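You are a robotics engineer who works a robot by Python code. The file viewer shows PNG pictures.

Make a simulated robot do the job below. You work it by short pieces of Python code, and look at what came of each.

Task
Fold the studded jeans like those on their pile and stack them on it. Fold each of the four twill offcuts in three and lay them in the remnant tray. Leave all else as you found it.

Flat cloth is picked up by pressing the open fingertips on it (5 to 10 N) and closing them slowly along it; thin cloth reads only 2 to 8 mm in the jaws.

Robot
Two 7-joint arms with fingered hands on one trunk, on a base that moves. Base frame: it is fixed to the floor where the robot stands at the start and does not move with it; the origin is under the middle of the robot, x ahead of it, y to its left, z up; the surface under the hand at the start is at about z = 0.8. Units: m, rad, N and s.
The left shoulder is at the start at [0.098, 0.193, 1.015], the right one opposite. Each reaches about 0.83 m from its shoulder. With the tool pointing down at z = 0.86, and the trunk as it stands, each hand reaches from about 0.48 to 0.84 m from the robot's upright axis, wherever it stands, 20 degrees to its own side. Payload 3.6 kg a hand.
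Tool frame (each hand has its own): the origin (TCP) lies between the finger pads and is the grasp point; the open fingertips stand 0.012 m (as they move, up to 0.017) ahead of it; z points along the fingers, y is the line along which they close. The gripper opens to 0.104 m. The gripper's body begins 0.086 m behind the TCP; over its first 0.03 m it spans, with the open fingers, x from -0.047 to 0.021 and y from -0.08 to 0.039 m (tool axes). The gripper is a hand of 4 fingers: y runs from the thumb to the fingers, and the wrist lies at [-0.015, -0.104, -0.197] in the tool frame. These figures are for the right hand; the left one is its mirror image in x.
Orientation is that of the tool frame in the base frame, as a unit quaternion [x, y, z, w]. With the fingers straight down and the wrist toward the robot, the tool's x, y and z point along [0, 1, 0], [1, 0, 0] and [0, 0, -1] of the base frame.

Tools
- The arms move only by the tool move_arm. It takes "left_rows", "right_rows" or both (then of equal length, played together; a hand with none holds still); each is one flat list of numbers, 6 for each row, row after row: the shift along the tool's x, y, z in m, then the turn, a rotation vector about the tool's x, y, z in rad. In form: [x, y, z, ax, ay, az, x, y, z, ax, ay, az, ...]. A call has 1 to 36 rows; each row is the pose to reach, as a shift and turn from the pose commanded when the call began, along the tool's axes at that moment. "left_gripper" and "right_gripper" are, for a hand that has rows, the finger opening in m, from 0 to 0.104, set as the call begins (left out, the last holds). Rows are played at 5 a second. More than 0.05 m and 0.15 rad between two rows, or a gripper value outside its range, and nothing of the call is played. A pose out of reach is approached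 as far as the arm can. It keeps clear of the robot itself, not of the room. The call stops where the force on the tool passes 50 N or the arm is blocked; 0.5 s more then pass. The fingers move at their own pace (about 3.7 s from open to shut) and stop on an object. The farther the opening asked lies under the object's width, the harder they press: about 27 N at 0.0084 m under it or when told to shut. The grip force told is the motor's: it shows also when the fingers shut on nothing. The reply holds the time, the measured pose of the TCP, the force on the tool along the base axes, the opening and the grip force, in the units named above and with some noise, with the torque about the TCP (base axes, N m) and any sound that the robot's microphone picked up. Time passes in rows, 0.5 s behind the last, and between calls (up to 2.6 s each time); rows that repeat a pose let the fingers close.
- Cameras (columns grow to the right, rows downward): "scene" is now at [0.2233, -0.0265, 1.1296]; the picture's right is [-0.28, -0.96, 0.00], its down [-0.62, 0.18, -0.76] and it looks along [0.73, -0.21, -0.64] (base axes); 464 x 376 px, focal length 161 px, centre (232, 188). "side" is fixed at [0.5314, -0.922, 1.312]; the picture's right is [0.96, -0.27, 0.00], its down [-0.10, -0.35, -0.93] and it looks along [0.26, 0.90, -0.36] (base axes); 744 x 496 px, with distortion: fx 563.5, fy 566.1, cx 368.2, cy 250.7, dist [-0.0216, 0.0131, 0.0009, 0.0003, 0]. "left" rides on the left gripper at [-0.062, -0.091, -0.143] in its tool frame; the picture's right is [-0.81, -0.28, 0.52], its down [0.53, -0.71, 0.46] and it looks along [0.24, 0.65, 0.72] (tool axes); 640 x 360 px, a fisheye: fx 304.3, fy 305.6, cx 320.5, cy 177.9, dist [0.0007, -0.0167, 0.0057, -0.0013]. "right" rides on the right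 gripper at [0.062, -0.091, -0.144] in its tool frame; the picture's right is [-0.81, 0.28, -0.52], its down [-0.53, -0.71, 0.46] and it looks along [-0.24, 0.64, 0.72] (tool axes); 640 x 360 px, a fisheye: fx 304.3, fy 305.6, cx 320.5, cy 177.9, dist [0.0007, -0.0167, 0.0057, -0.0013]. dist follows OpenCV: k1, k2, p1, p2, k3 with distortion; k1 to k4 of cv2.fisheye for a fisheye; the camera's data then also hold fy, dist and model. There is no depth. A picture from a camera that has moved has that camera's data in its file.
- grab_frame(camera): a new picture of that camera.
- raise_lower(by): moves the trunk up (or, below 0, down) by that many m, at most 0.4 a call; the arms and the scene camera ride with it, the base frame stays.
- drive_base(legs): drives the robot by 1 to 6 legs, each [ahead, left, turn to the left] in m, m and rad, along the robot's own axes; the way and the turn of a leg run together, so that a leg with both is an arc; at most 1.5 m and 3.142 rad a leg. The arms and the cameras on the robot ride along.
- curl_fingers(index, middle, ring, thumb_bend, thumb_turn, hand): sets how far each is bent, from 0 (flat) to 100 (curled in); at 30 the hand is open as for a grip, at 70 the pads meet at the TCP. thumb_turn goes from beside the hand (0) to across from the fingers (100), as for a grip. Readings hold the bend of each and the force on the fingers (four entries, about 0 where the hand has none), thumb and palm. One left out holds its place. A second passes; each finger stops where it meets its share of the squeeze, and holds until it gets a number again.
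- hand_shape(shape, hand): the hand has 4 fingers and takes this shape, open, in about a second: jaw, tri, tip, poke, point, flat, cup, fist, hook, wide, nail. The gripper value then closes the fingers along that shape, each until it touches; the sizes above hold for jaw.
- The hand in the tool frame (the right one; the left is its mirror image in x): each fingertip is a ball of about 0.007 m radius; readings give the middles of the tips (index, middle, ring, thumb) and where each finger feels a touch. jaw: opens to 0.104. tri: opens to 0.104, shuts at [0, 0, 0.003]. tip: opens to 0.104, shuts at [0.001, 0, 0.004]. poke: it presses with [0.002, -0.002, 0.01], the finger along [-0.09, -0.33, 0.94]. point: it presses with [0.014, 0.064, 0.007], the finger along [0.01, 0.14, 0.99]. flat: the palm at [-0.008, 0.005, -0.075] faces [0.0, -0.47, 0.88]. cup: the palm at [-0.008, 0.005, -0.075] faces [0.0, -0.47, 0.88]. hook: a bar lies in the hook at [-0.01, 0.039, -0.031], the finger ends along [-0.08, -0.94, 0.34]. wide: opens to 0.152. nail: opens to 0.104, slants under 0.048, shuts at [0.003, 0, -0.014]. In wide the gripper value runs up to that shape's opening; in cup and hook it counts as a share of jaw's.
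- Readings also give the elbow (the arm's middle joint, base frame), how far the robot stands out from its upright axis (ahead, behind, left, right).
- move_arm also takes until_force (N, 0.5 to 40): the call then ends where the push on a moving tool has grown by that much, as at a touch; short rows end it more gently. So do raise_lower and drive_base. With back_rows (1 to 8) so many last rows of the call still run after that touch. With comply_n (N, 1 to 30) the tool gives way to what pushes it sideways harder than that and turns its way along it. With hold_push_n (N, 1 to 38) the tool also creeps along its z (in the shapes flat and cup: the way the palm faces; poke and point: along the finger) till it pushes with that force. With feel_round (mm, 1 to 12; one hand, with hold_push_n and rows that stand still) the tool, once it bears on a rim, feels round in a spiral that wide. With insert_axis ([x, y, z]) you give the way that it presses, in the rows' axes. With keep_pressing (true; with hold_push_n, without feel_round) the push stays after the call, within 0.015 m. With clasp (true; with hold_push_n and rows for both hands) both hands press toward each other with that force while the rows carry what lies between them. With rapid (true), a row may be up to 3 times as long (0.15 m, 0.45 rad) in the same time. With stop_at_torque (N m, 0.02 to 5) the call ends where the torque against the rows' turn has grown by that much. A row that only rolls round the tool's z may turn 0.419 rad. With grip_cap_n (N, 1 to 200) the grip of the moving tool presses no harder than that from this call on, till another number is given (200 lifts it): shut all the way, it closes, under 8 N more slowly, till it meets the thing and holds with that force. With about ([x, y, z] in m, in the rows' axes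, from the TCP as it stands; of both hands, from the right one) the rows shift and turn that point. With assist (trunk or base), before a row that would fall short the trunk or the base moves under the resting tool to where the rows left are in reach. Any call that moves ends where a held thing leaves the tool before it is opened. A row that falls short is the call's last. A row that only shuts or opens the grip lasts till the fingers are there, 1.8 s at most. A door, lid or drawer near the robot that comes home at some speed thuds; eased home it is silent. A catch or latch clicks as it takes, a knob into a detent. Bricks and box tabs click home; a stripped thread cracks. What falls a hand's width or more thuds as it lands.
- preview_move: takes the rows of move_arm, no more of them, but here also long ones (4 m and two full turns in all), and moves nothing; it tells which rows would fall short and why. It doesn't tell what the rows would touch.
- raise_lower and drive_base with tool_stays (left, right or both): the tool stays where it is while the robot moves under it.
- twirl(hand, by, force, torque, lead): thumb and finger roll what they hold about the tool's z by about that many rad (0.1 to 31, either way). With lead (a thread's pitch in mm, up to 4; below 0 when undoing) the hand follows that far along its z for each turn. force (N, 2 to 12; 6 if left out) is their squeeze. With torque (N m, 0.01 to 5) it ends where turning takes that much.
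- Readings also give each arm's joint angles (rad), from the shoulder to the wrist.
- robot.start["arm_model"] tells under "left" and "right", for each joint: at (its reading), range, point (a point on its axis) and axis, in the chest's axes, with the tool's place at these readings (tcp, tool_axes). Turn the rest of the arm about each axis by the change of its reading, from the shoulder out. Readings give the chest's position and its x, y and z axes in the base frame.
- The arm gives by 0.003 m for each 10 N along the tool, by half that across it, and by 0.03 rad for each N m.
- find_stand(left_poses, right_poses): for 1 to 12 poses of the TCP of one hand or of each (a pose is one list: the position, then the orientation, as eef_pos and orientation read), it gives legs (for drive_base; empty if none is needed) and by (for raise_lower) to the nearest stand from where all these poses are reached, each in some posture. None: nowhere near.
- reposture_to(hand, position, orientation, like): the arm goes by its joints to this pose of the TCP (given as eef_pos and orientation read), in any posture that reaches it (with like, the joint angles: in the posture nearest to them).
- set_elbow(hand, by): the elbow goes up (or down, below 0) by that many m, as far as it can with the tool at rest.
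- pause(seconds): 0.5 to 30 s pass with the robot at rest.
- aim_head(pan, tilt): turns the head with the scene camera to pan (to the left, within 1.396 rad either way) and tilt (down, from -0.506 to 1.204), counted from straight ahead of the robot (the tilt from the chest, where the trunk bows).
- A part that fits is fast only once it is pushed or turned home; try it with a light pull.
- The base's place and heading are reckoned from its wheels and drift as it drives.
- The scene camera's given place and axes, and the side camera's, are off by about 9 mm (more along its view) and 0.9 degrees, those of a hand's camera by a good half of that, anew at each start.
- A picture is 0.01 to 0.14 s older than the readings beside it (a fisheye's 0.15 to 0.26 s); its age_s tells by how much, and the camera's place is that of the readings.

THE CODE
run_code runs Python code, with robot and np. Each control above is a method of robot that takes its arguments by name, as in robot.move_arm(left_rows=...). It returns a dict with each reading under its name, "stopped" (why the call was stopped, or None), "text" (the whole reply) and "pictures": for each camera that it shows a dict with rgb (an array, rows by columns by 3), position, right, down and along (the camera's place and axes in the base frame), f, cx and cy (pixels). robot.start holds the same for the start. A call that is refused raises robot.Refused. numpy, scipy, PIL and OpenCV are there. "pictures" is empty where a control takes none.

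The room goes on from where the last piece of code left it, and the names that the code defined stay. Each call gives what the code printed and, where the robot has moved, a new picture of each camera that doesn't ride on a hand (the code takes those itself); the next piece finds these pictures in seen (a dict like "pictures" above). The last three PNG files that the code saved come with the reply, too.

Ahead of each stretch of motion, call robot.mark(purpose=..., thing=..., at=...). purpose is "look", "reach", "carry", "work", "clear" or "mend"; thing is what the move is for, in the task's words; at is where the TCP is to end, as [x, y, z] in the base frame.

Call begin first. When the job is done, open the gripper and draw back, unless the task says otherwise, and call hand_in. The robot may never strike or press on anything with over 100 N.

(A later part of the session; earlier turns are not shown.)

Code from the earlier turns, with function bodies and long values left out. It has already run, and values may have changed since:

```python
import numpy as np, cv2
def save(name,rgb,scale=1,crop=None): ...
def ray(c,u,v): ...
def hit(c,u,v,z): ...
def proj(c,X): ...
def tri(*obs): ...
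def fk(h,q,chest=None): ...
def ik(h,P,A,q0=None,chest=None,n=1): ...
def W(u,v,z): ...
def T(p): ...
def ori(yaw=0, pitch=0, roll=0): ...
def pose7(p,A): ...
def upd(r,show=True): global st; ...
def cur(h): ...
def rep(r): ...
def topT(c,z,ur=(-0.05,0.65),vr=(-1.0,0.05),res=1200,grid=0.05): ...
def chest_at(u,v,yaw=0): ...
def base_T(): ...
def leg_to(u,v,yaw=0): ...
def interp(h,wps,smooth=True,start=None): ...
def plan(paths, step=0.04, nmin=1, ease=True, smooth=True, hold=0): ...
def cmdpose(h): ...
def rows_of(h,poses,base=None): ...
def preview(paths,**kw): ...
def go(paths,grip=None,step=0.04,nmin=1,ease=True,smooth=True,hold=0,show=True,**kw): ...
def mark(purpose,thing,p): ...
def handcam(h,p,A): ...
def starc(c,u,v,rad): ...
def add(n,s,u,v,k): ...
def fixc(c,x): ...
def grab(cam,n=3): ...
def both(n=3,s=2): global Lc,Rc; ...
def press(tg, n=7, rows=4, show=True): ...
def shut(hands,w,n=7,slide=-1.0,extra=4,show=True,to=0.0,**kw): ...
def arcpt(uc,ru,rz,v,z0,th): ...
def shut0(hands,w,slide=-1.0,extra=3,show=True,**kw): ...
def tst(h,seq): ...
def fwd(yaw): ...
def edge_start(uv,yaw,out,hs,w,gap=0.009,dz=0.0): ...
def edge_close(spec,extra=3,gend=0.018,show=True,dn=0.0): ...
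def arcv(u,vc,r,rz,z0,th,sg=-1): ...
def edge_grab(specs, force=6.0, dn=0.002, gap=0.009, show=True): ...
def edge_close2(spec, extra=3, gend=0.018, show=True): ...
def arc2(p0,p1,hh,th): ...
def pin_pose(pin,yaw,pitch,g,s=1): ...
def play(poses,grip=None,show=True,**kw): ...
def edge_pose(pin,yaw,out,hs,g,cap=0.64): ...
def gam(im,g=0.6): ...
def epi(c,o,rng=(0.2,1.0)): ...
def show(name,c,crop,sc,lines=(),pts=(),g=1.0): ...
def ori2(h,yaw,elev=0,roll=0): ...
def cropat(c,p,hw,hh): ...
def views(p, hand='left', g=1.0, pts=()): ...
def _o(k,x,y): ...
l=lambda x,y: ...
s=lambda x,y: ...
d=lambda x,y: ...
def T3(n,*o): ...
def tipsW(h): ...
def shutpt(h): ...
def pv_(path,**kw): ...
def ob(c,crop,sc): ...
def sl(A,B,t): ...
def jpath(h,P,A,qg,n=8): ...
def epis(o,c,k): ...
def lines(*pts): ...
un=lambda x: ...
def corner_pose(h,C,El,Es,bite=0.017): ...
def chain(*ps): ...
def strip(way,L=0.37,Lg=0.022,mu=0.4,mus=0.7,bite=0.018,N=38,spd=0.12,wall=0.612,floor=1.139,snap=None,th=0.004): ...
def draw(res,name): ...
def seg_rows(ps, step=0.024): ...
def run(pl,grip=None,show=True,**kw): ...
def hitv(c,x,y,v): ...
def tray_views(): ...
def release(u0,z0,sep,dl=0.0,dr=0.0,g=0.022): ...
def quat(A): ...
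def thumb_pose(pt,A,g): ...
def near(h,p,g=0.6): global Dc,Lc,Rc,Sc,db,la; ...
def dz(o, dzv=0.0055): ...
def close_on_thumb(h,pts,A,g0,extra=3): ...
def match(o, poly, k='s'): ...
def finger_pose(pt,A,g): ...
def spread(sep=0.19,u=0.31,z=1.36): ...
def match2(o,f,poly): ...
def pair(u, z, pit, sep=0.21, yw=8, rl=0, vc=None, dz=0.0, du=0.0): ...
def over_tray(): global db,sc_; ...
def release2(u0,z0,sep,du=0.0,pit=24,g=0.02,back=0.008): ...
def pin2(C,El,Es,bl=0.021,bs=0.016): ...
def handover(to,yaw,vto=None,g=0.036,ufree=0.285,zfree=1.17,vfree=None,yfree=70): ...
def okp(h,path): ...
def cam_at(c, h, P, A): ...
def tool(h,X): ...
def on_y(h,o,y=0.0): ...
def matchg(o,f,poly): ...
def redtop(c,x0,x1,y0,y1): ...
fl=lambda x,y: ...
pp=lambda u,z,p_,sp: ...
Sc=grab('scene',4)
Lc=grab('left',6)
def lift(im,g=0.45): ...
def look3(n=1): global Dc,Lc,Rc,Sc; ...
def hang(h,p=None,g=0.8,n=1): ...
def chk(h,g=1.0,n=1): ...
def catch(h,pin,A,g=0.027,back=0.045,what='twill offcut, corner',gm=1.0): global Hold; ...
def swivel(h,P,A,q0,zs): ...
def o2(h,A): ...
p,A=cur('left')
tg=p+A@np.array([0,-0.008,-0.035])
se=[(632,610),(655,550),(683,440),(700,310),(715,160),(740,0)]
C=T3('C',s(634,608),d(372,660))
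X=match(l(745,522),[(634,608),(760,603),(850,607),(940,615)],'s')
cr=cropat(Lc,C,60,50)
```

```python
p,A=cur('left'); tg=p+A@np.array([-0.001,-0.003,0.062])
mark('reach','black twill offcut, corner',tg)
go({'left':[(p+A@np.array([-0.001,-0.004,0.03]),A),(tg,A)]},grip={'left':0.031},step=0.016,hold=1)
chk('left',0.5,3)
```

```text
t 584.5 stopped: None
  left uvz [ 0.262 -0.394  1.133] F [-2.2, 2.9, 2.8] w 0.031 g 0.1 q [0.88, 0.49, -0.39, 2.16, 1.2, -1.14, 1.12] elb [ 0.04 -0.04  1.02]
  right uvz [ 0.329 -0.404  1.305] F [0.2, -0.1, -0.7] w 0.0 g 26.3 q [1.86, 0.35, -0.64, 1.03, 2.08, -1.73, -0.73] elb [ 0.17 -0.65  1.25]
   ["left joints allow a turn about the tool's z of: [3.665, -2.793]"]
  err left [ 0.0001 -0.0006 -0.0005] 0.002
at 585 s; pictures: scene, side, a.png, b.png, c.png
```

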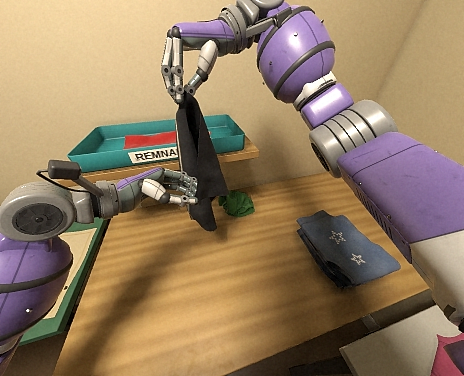

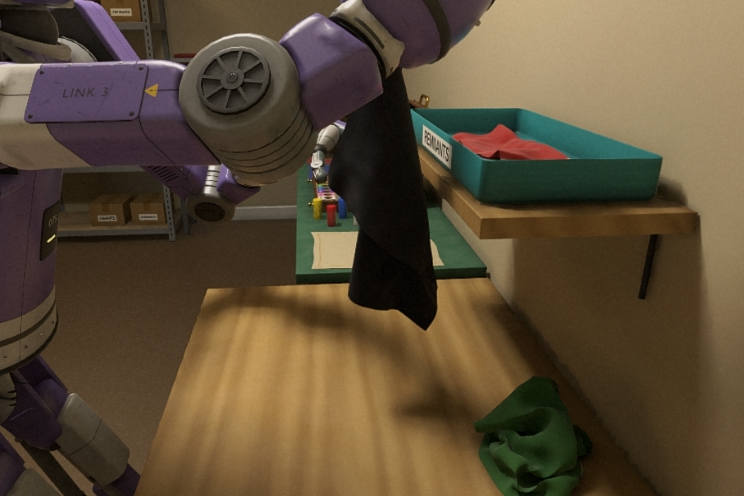

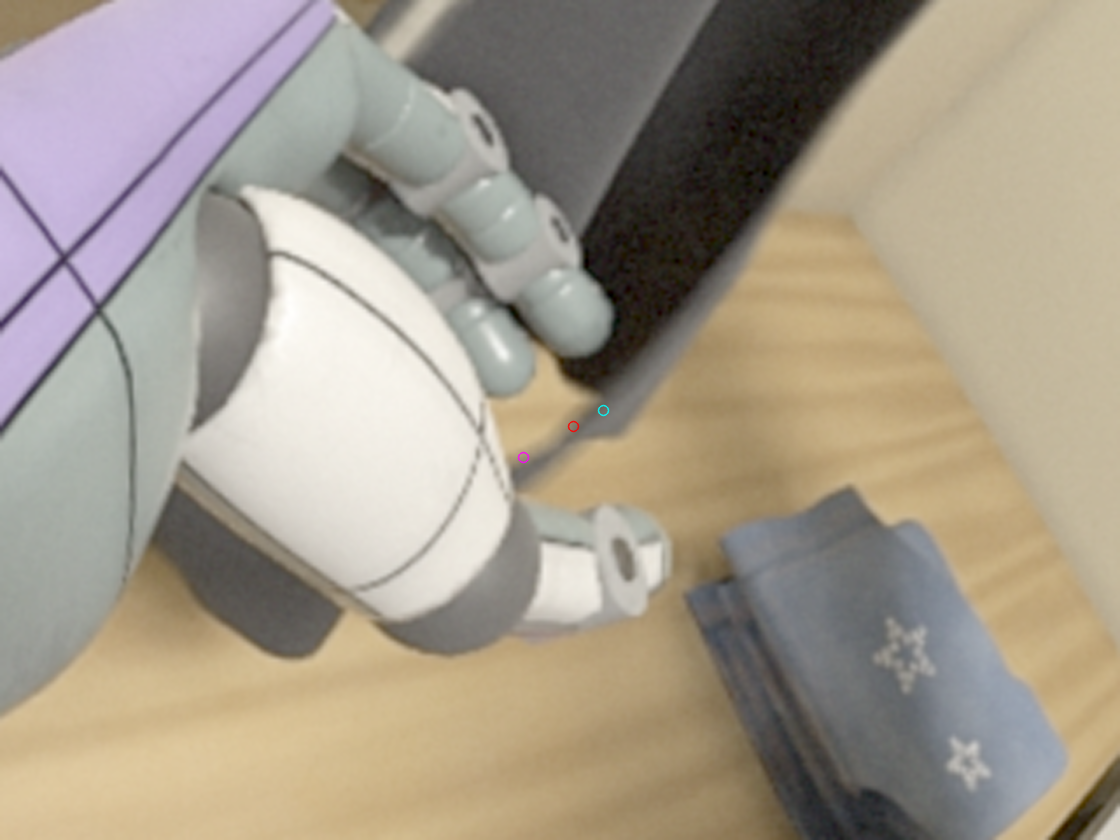

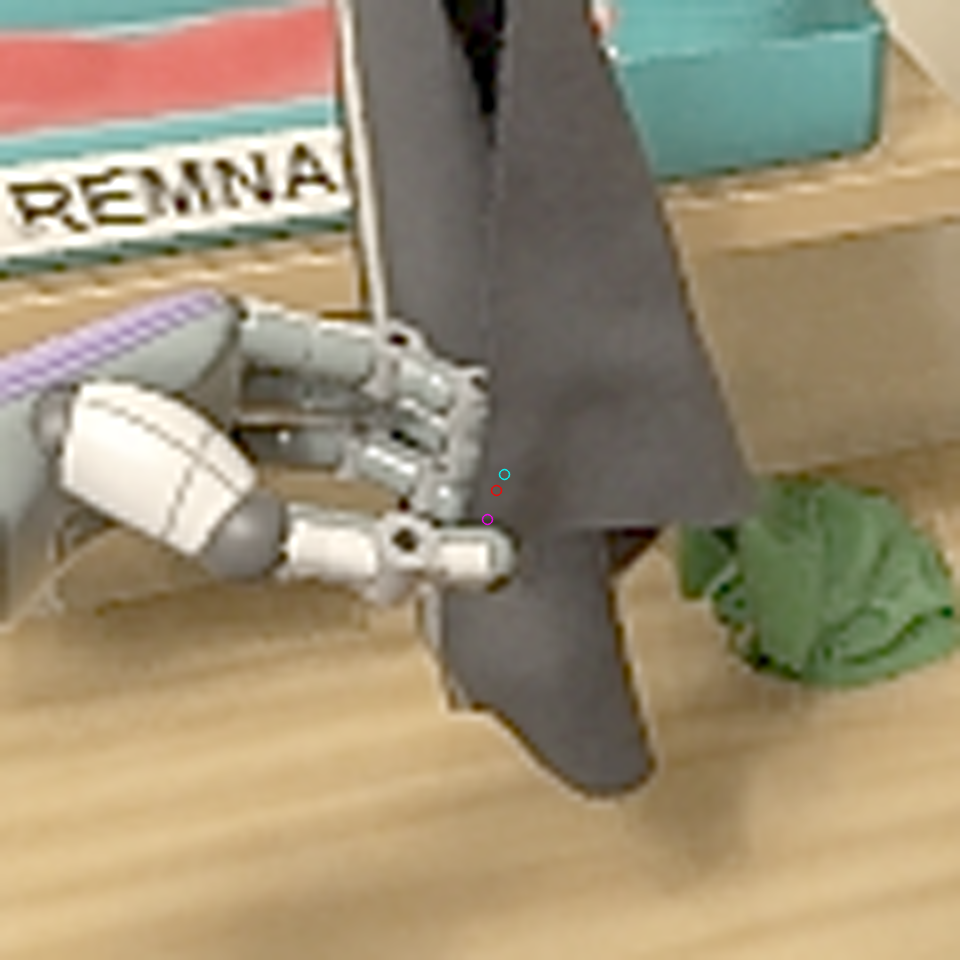

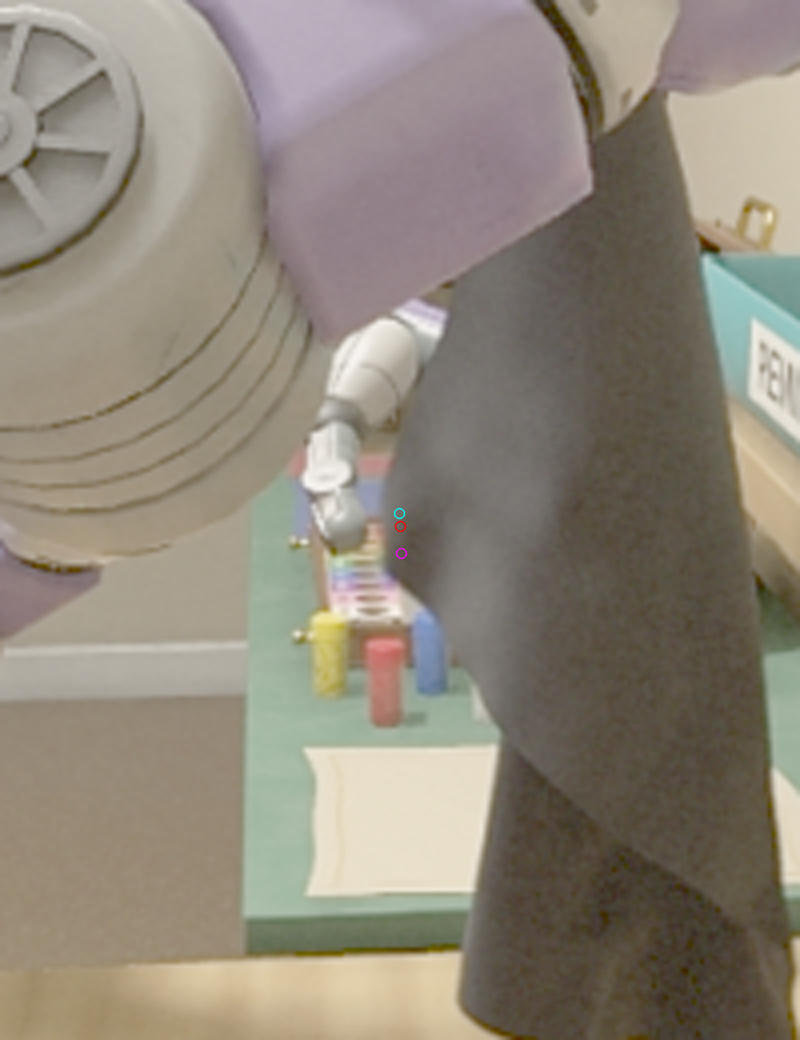

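```python
chk('left',0.5,3)
p,A=cur('left'); tp=tipsW('left')
cr=cropat(Sc,p,25,25); show('b.png',Sc,cr,20,g=0.45,pts=[shutpt('left')]+tp); s2=ob(Sc,cr,20)
cr=cropat(Lc,p,70,60); show('a.png',Lc,cr,8,g=0.45,pts=[shutpt('left')]); l2=ob(Lc,cr,8)
```

```text
at 588 s; pictures: c.png, b.png, a.png
```

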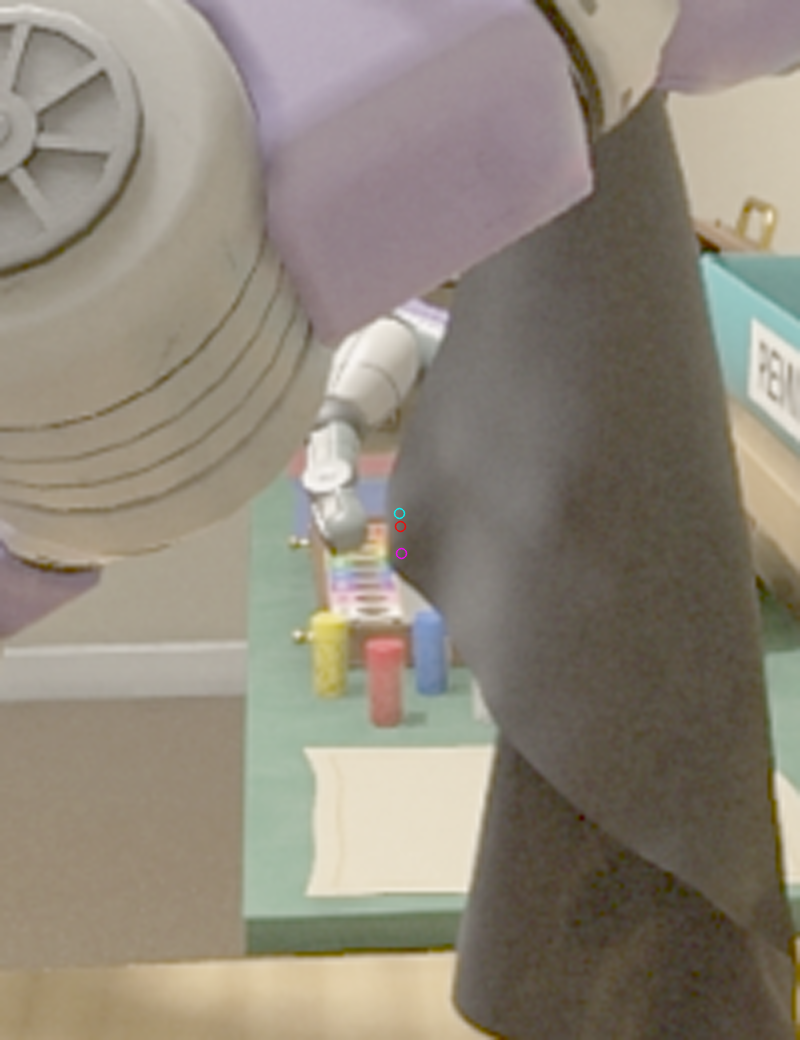

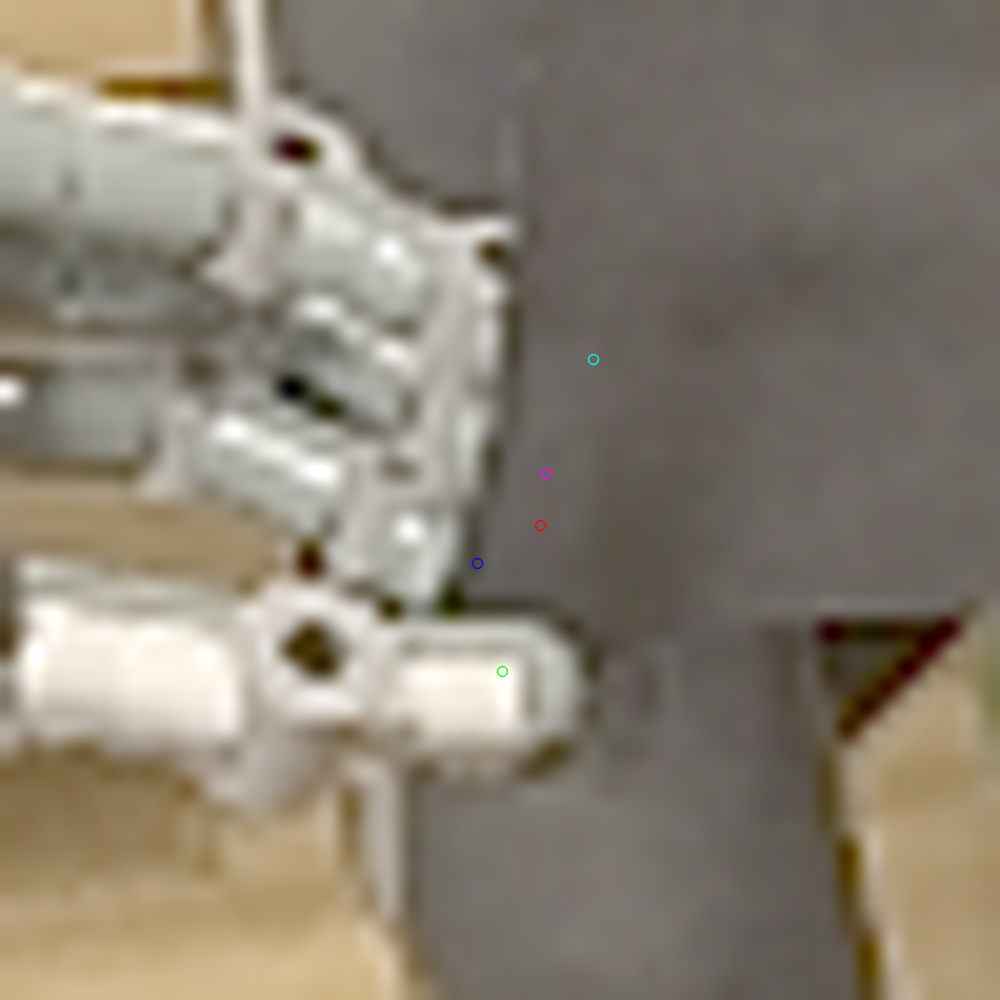

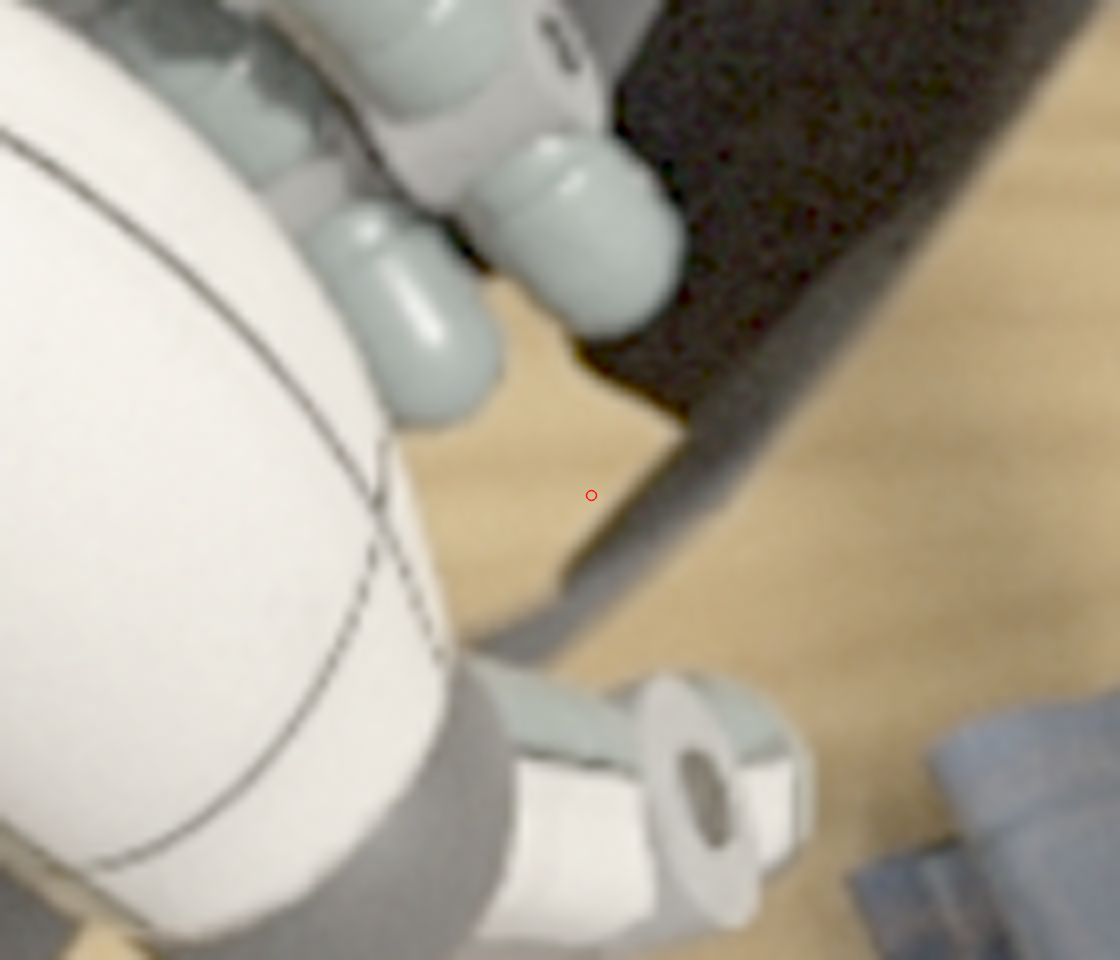

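```python
p,A=cur('left'); A2=ori2('left',-90,-24,-3); tg=p+A@np.array([-0.006,-0.006,0.011])
print(T(tg).round(3),okp('left',[(tg,A2)]))
mark('reach','black twill offcut, corner',tg)
go({'left':[(tg,A2)]},grip={'left':0.022},step=0.01,nmin=4,hold=1)
chk('left',0.5,3)
p,A=cur('left'); tp=tipsW('left')
cr=cropat(Sc,p,25,25); show('b.png',Sc,cr,20,g=0.45,pts=[shutpt('left')]+tp); s2=ob(Sc,cr,20)
```

```text
[ 0.253 -0.405  1.135] ok
t 590.3 stopped: None
  left uvz [ 0.253 -0.404  1.134] F [-2.3, 3.3, 2.6] w 0.0208 g 0.1 q [0.8, 0.43, -0.43, 2.37, 0.77, -1.23, 1.46] elb [ 0.02 -0.06  1.  ]
  right uvz [ 0.329 -0.405  1.305] F [0.2, -0.1, -0.8] w 0.0 g 27.1 q [1.86, 0.35, -0.64, 1.03, 2.08, -1.73, -0.73] elb [ 0.17 -0.65  1.25]
   ["left joints allow a turn about the tool's z of: [0.698, -1.745]"]
  err left [-0.      0.001  -0.0001] 0.005
at 591 s; pictures: scene, side, a.png, c.png, b.png
```

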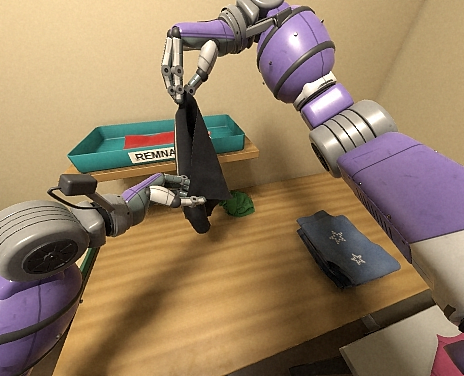

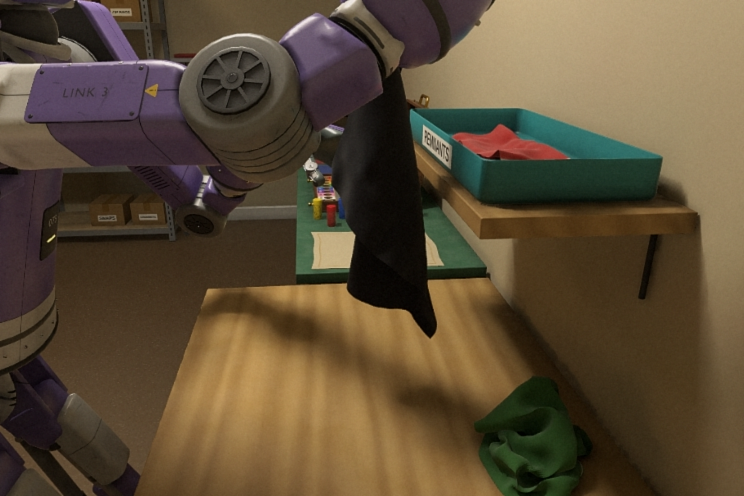

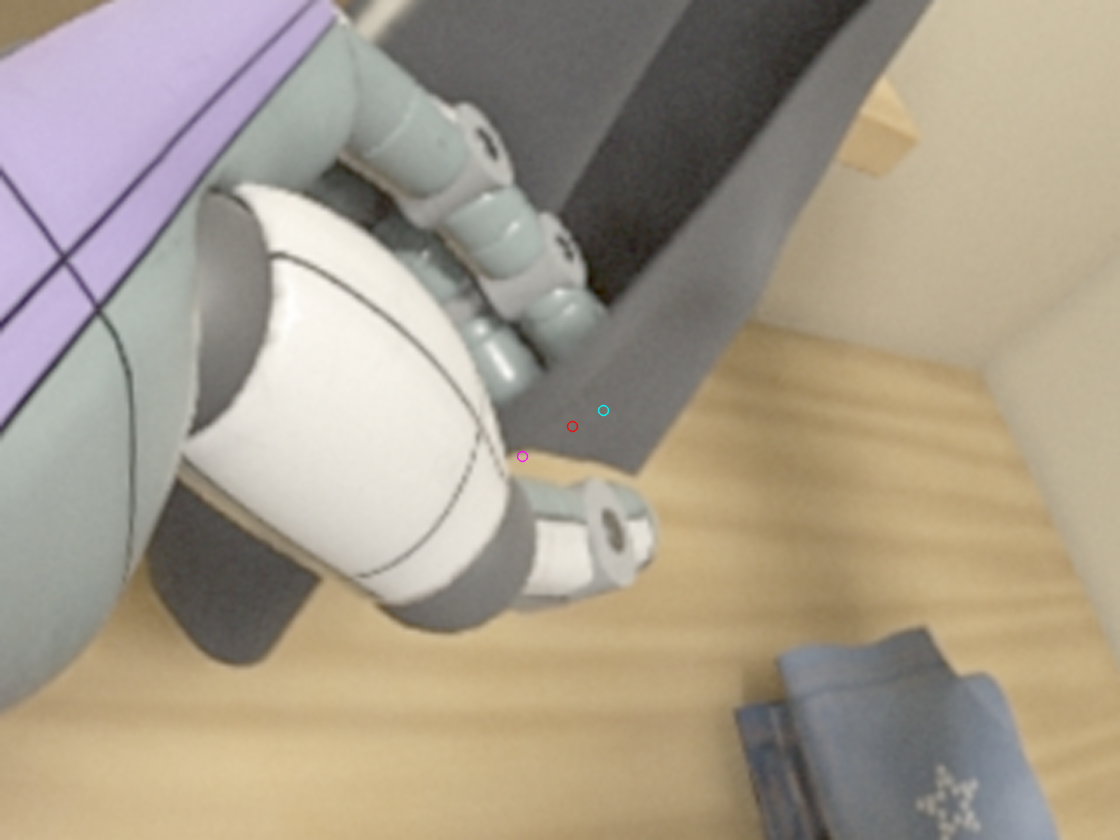

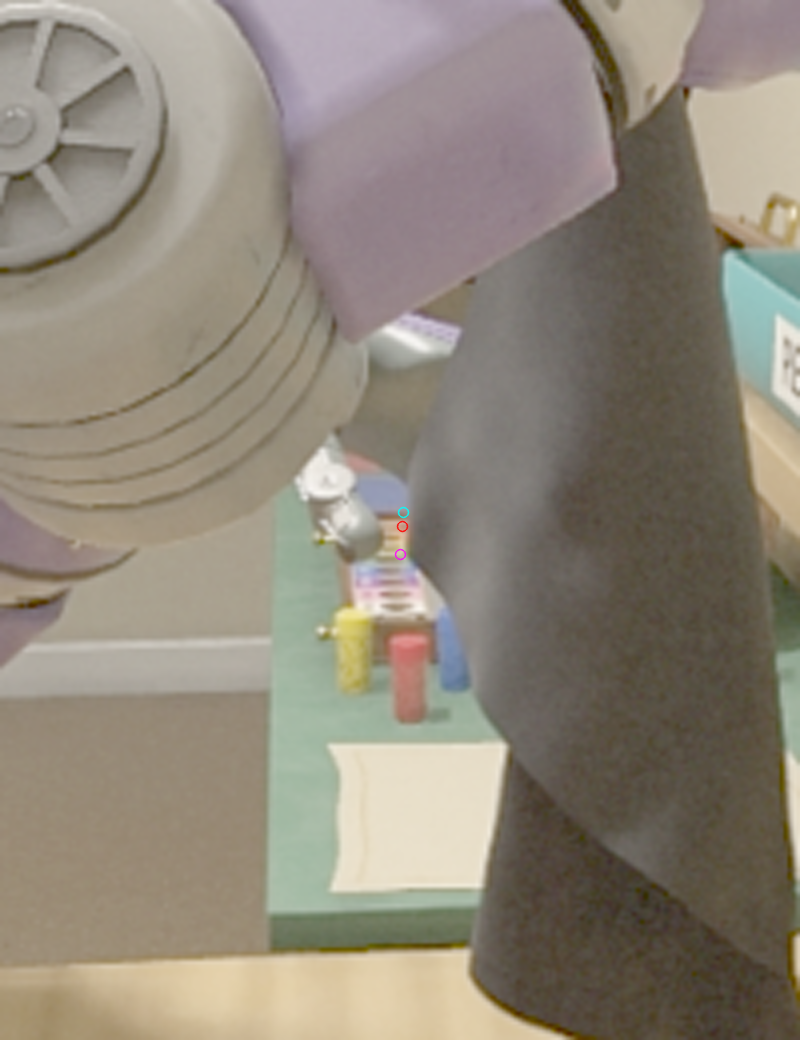

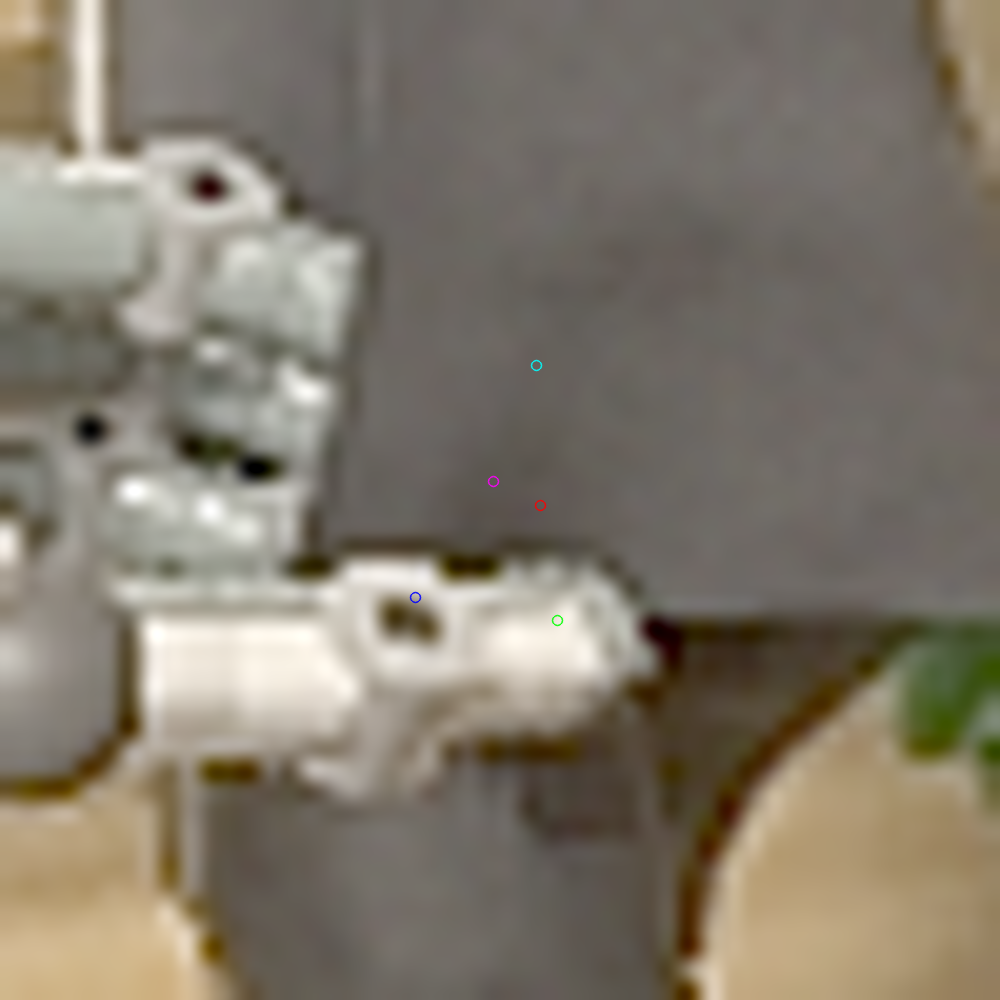

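```python
chk('left',0.5,3)
p,A=cur('left'); tp=tipsW('left')
cr=cropat(Sc,p,25,25); show('b.png',Sc,cr,20,g=0.45,pts=[shutpt('left')]+tp); s2=ob(Sc,cr,20)
for q in ((700,618),(850,618),(990,618)):
    X=matchg(s2(*q),l,[(480,465),(510,455),(545,450),(590,460),(640,472)]); print('  ',tool('left',X).round(4))
for q in ((320,540),(345,400),(365,260)):
    X=matchg(s2(*q),l,[(480,425),(500,405),(545,372),(608,312),(700,210)]); print('  ',tool('left',X).round(4))
for y in (0.003,0.007): print(on_y('left',l(510,455),y),on_y('left',l(545,450),y))
```

```text
[ 0.27  -0.422  1.098] 0.0 [523. 453.]
   [0.0245 0.018  0.0316]
[ 0.282 -0.441  1.082] 0.0 [544. 450.]
   [0.0311 0.0308 0.0561]
[ 0.288 -0.461  1.071] 0.0 [577. 457.]
   [0.0329 0.0372 0.0779]
[ 0.247 -0.384  1.14 ] 0.0 [486. 419.]
   [ 0.0032 -0.0053 -0.0207]
[ 0.25  -0.389  1.156] 0.0 [565. 353.]
   [-0.0132 -0.0033 -0.022 ]
[ 0.255 -0.394  1.169] 0.0 [636. 281.]
   [-0.0277 -0.0001 -0.0233]
[0.0141 0.003  0.0052] [0.0093 0.003  0.0098]
[0.0174 0.007  0.0117] [0.0124 0.007  0.0165]
at 592 s; pictures: a.png, c.png, b.png
```

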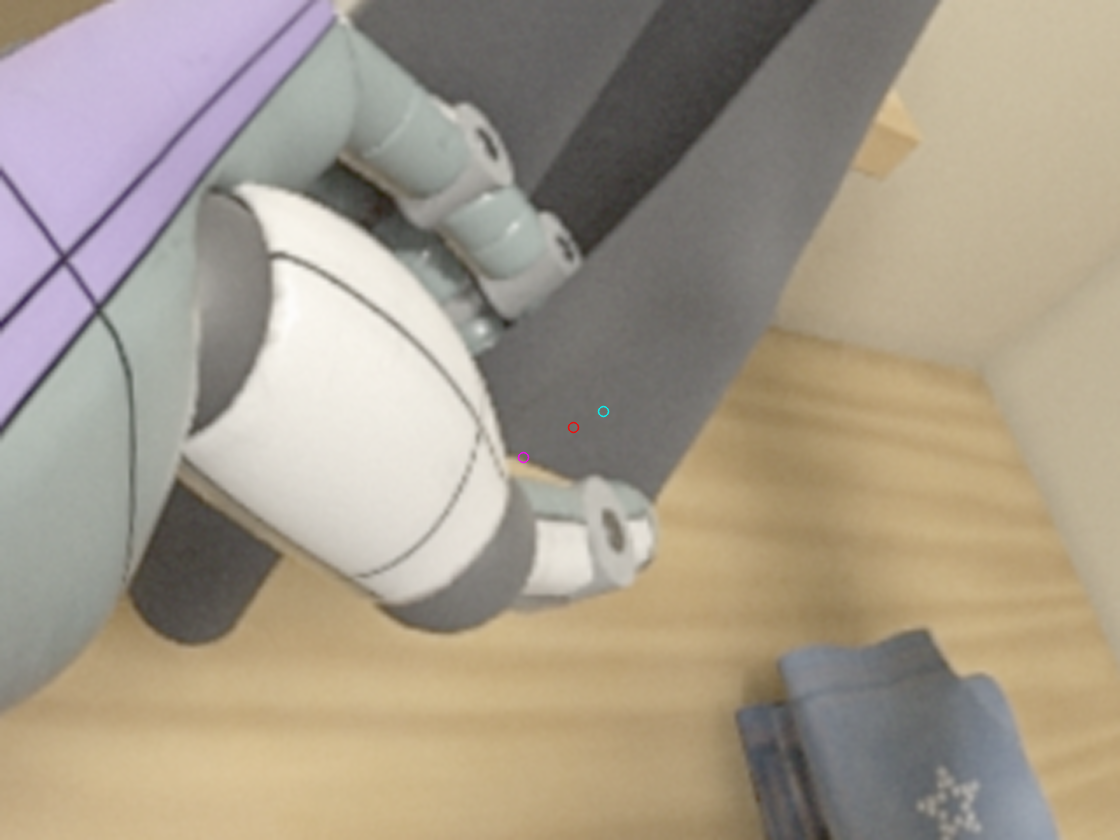

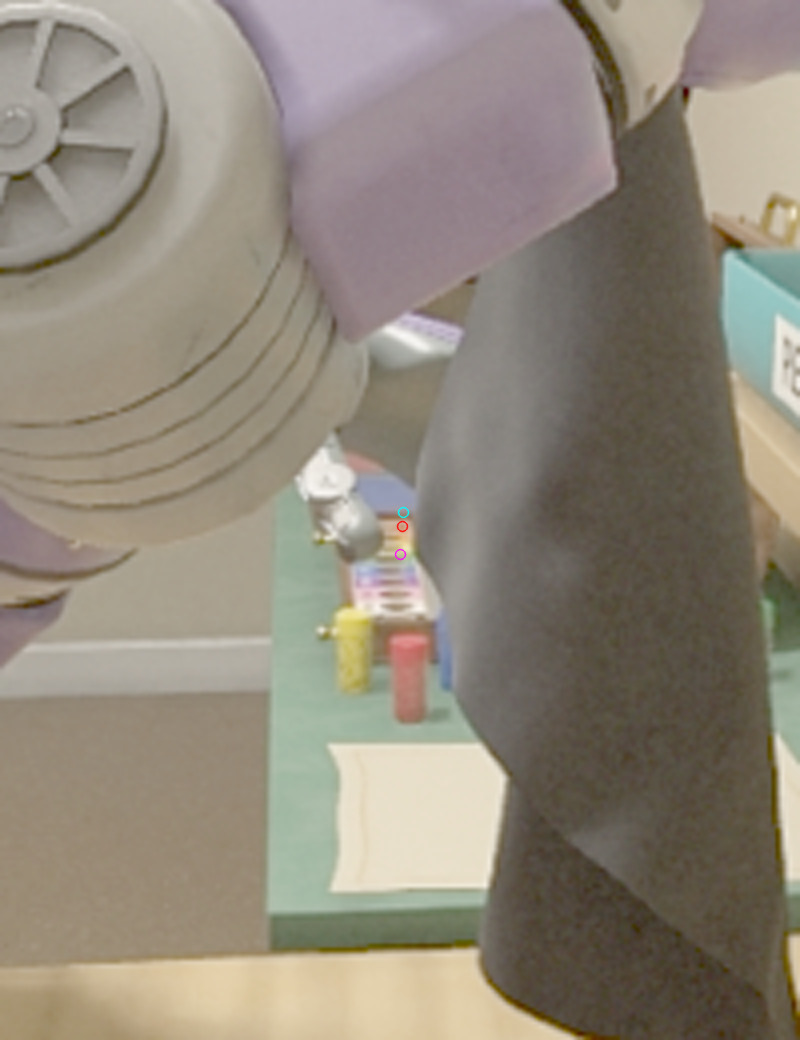

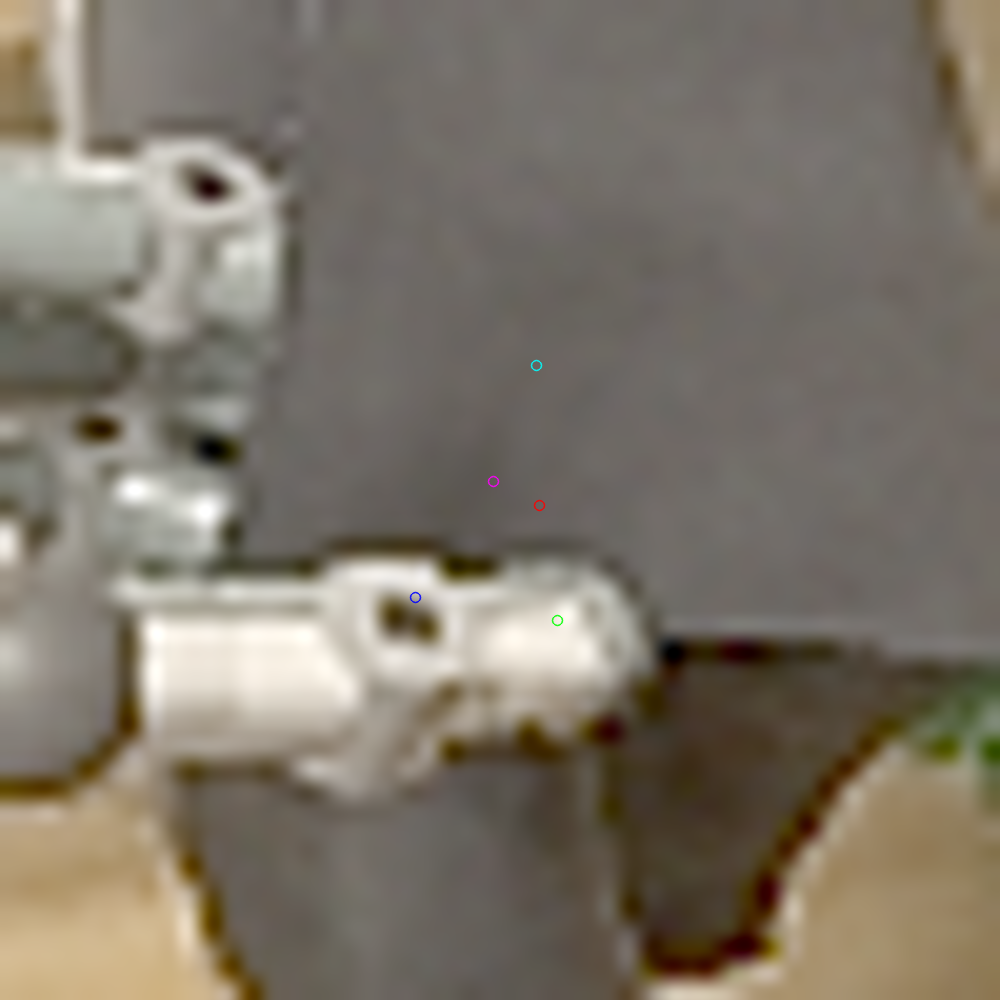

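```python
chk('left',0.5,3)
p,A=cur('left'); tp=tipsW('left')
cr=cropat(Sc,p,25,25); show('b.png',Sc,cr,20,g=0.45,pts=[shutpt('left')]+tp); s2=ob(Sc,cr,20)
```

```text
at 592 s; pictures: a.png, c.png, b.png
```

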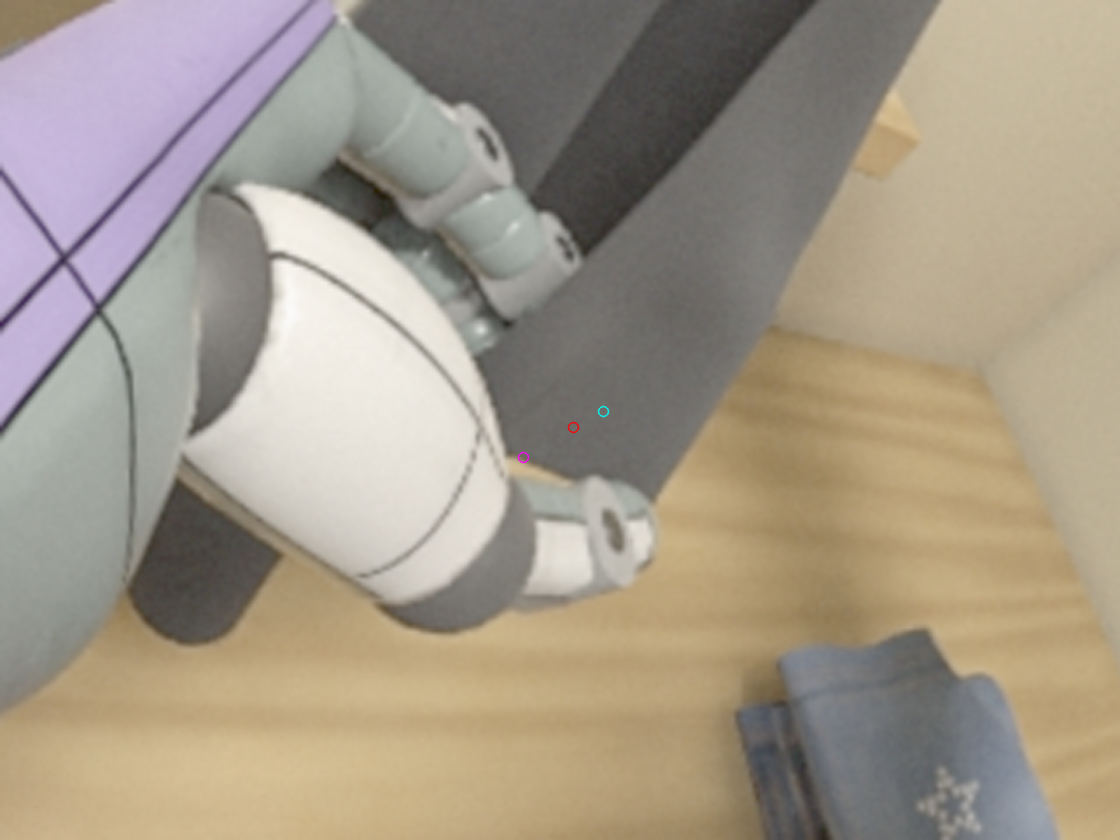

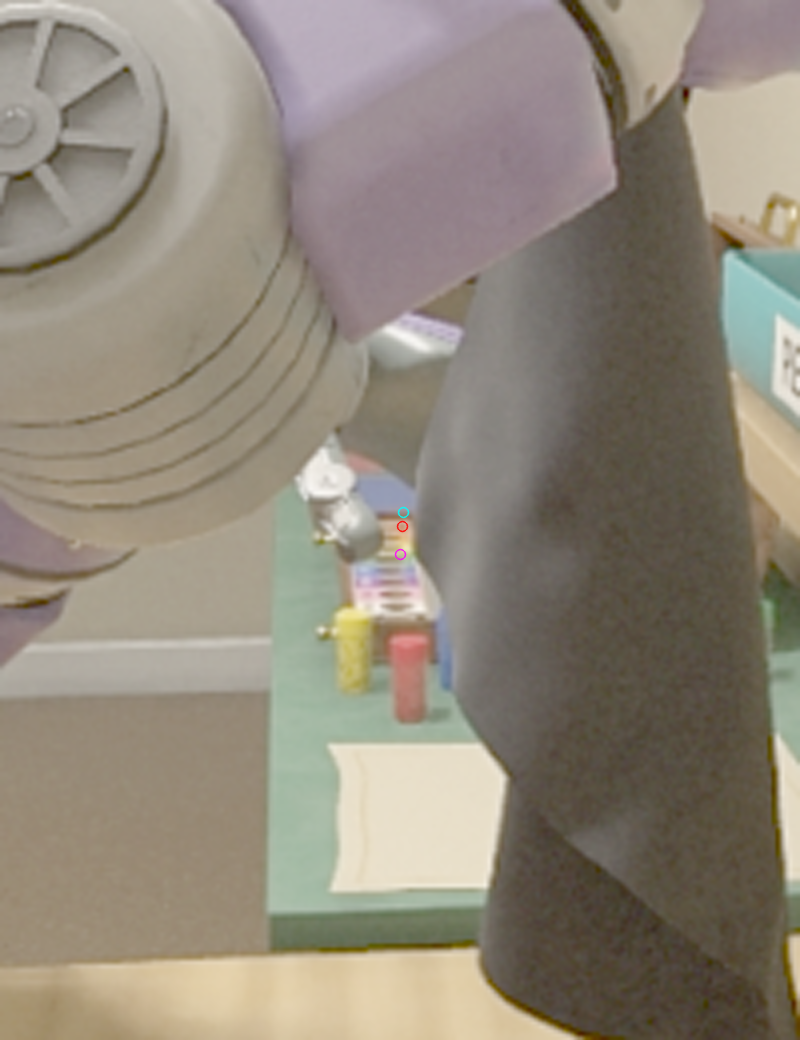

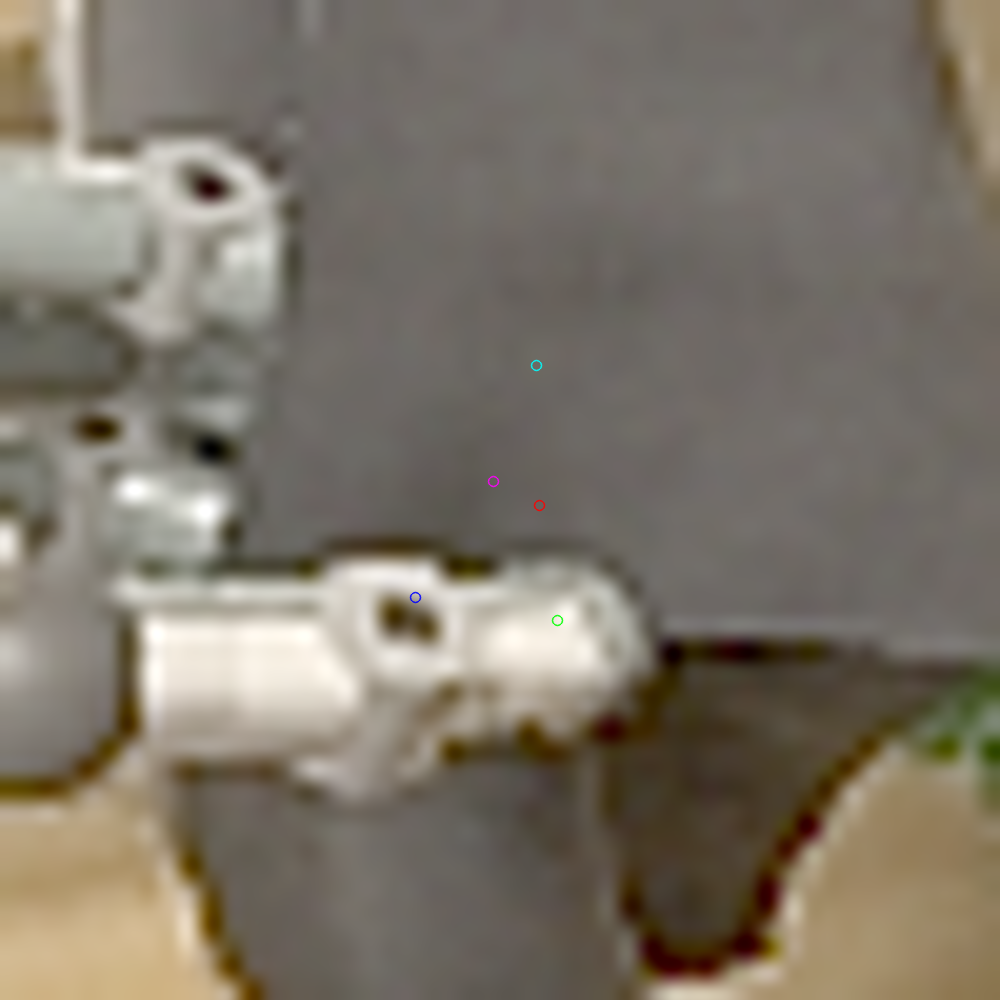

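```python
p,A=cur('left'); tg=p+A@np.array([-0.009,0.006,-0.007])
mark('reach','black twill offcut, corner',tg)
go({'left':[(p+A@np.array([-0.003,0.006,-0.002]),A),(tg,A)]},step=0.006,nmin=3,hold=2)
```

```text
t 592.7 stopped: None
  left uvz [ 0.259 -0.401  1.145] F [-2.4, 3.2, 2.4] w 0.0208 g 0.0 q [0.85, 0.43, -0.42, 2.35, 0.8, -1.25, 1.46] elb [ 0.03 -0.06  1.01]
  right uvz [ 0.329 -0.405  1.305] F [0.3, -0.1, -0.8] w 0.0 g 26.5 q [1.86, 0.35, -0.64, 1.03, 2.08, -1.73, -0.73] elb [ 0.17 -0.65  1.25]
   ['left_mean force: [-2.41, 3.34, 2.48]', 'right_mean force: [0.24, -0.14, -0.77]', "left joints allow a turn about the tool's z of: [0.698, -1.745]"]
  err left [-0.0002 -0.0006  0.0002] 0.003
at 593 s; pictures: scene, side
```

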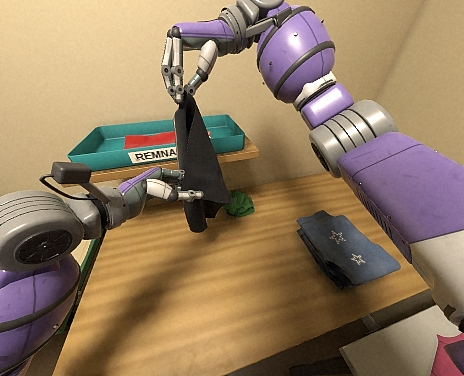

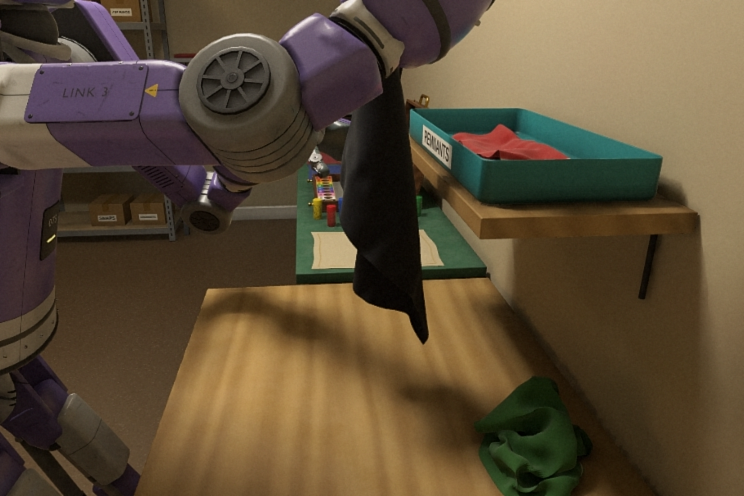

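```python
chk('left',0.5,3)
p,A=cur('left'); tp=tipsW('left')
cr=cropat(Sc,p,25,25); show('b.png',Sc,cr,20,g=0.45,pts=[shutpt('left')]+tp); s2=ob(Sc,cr,20)
```

```text
at 594 s; pictures: a.png, c.png, b.png
```

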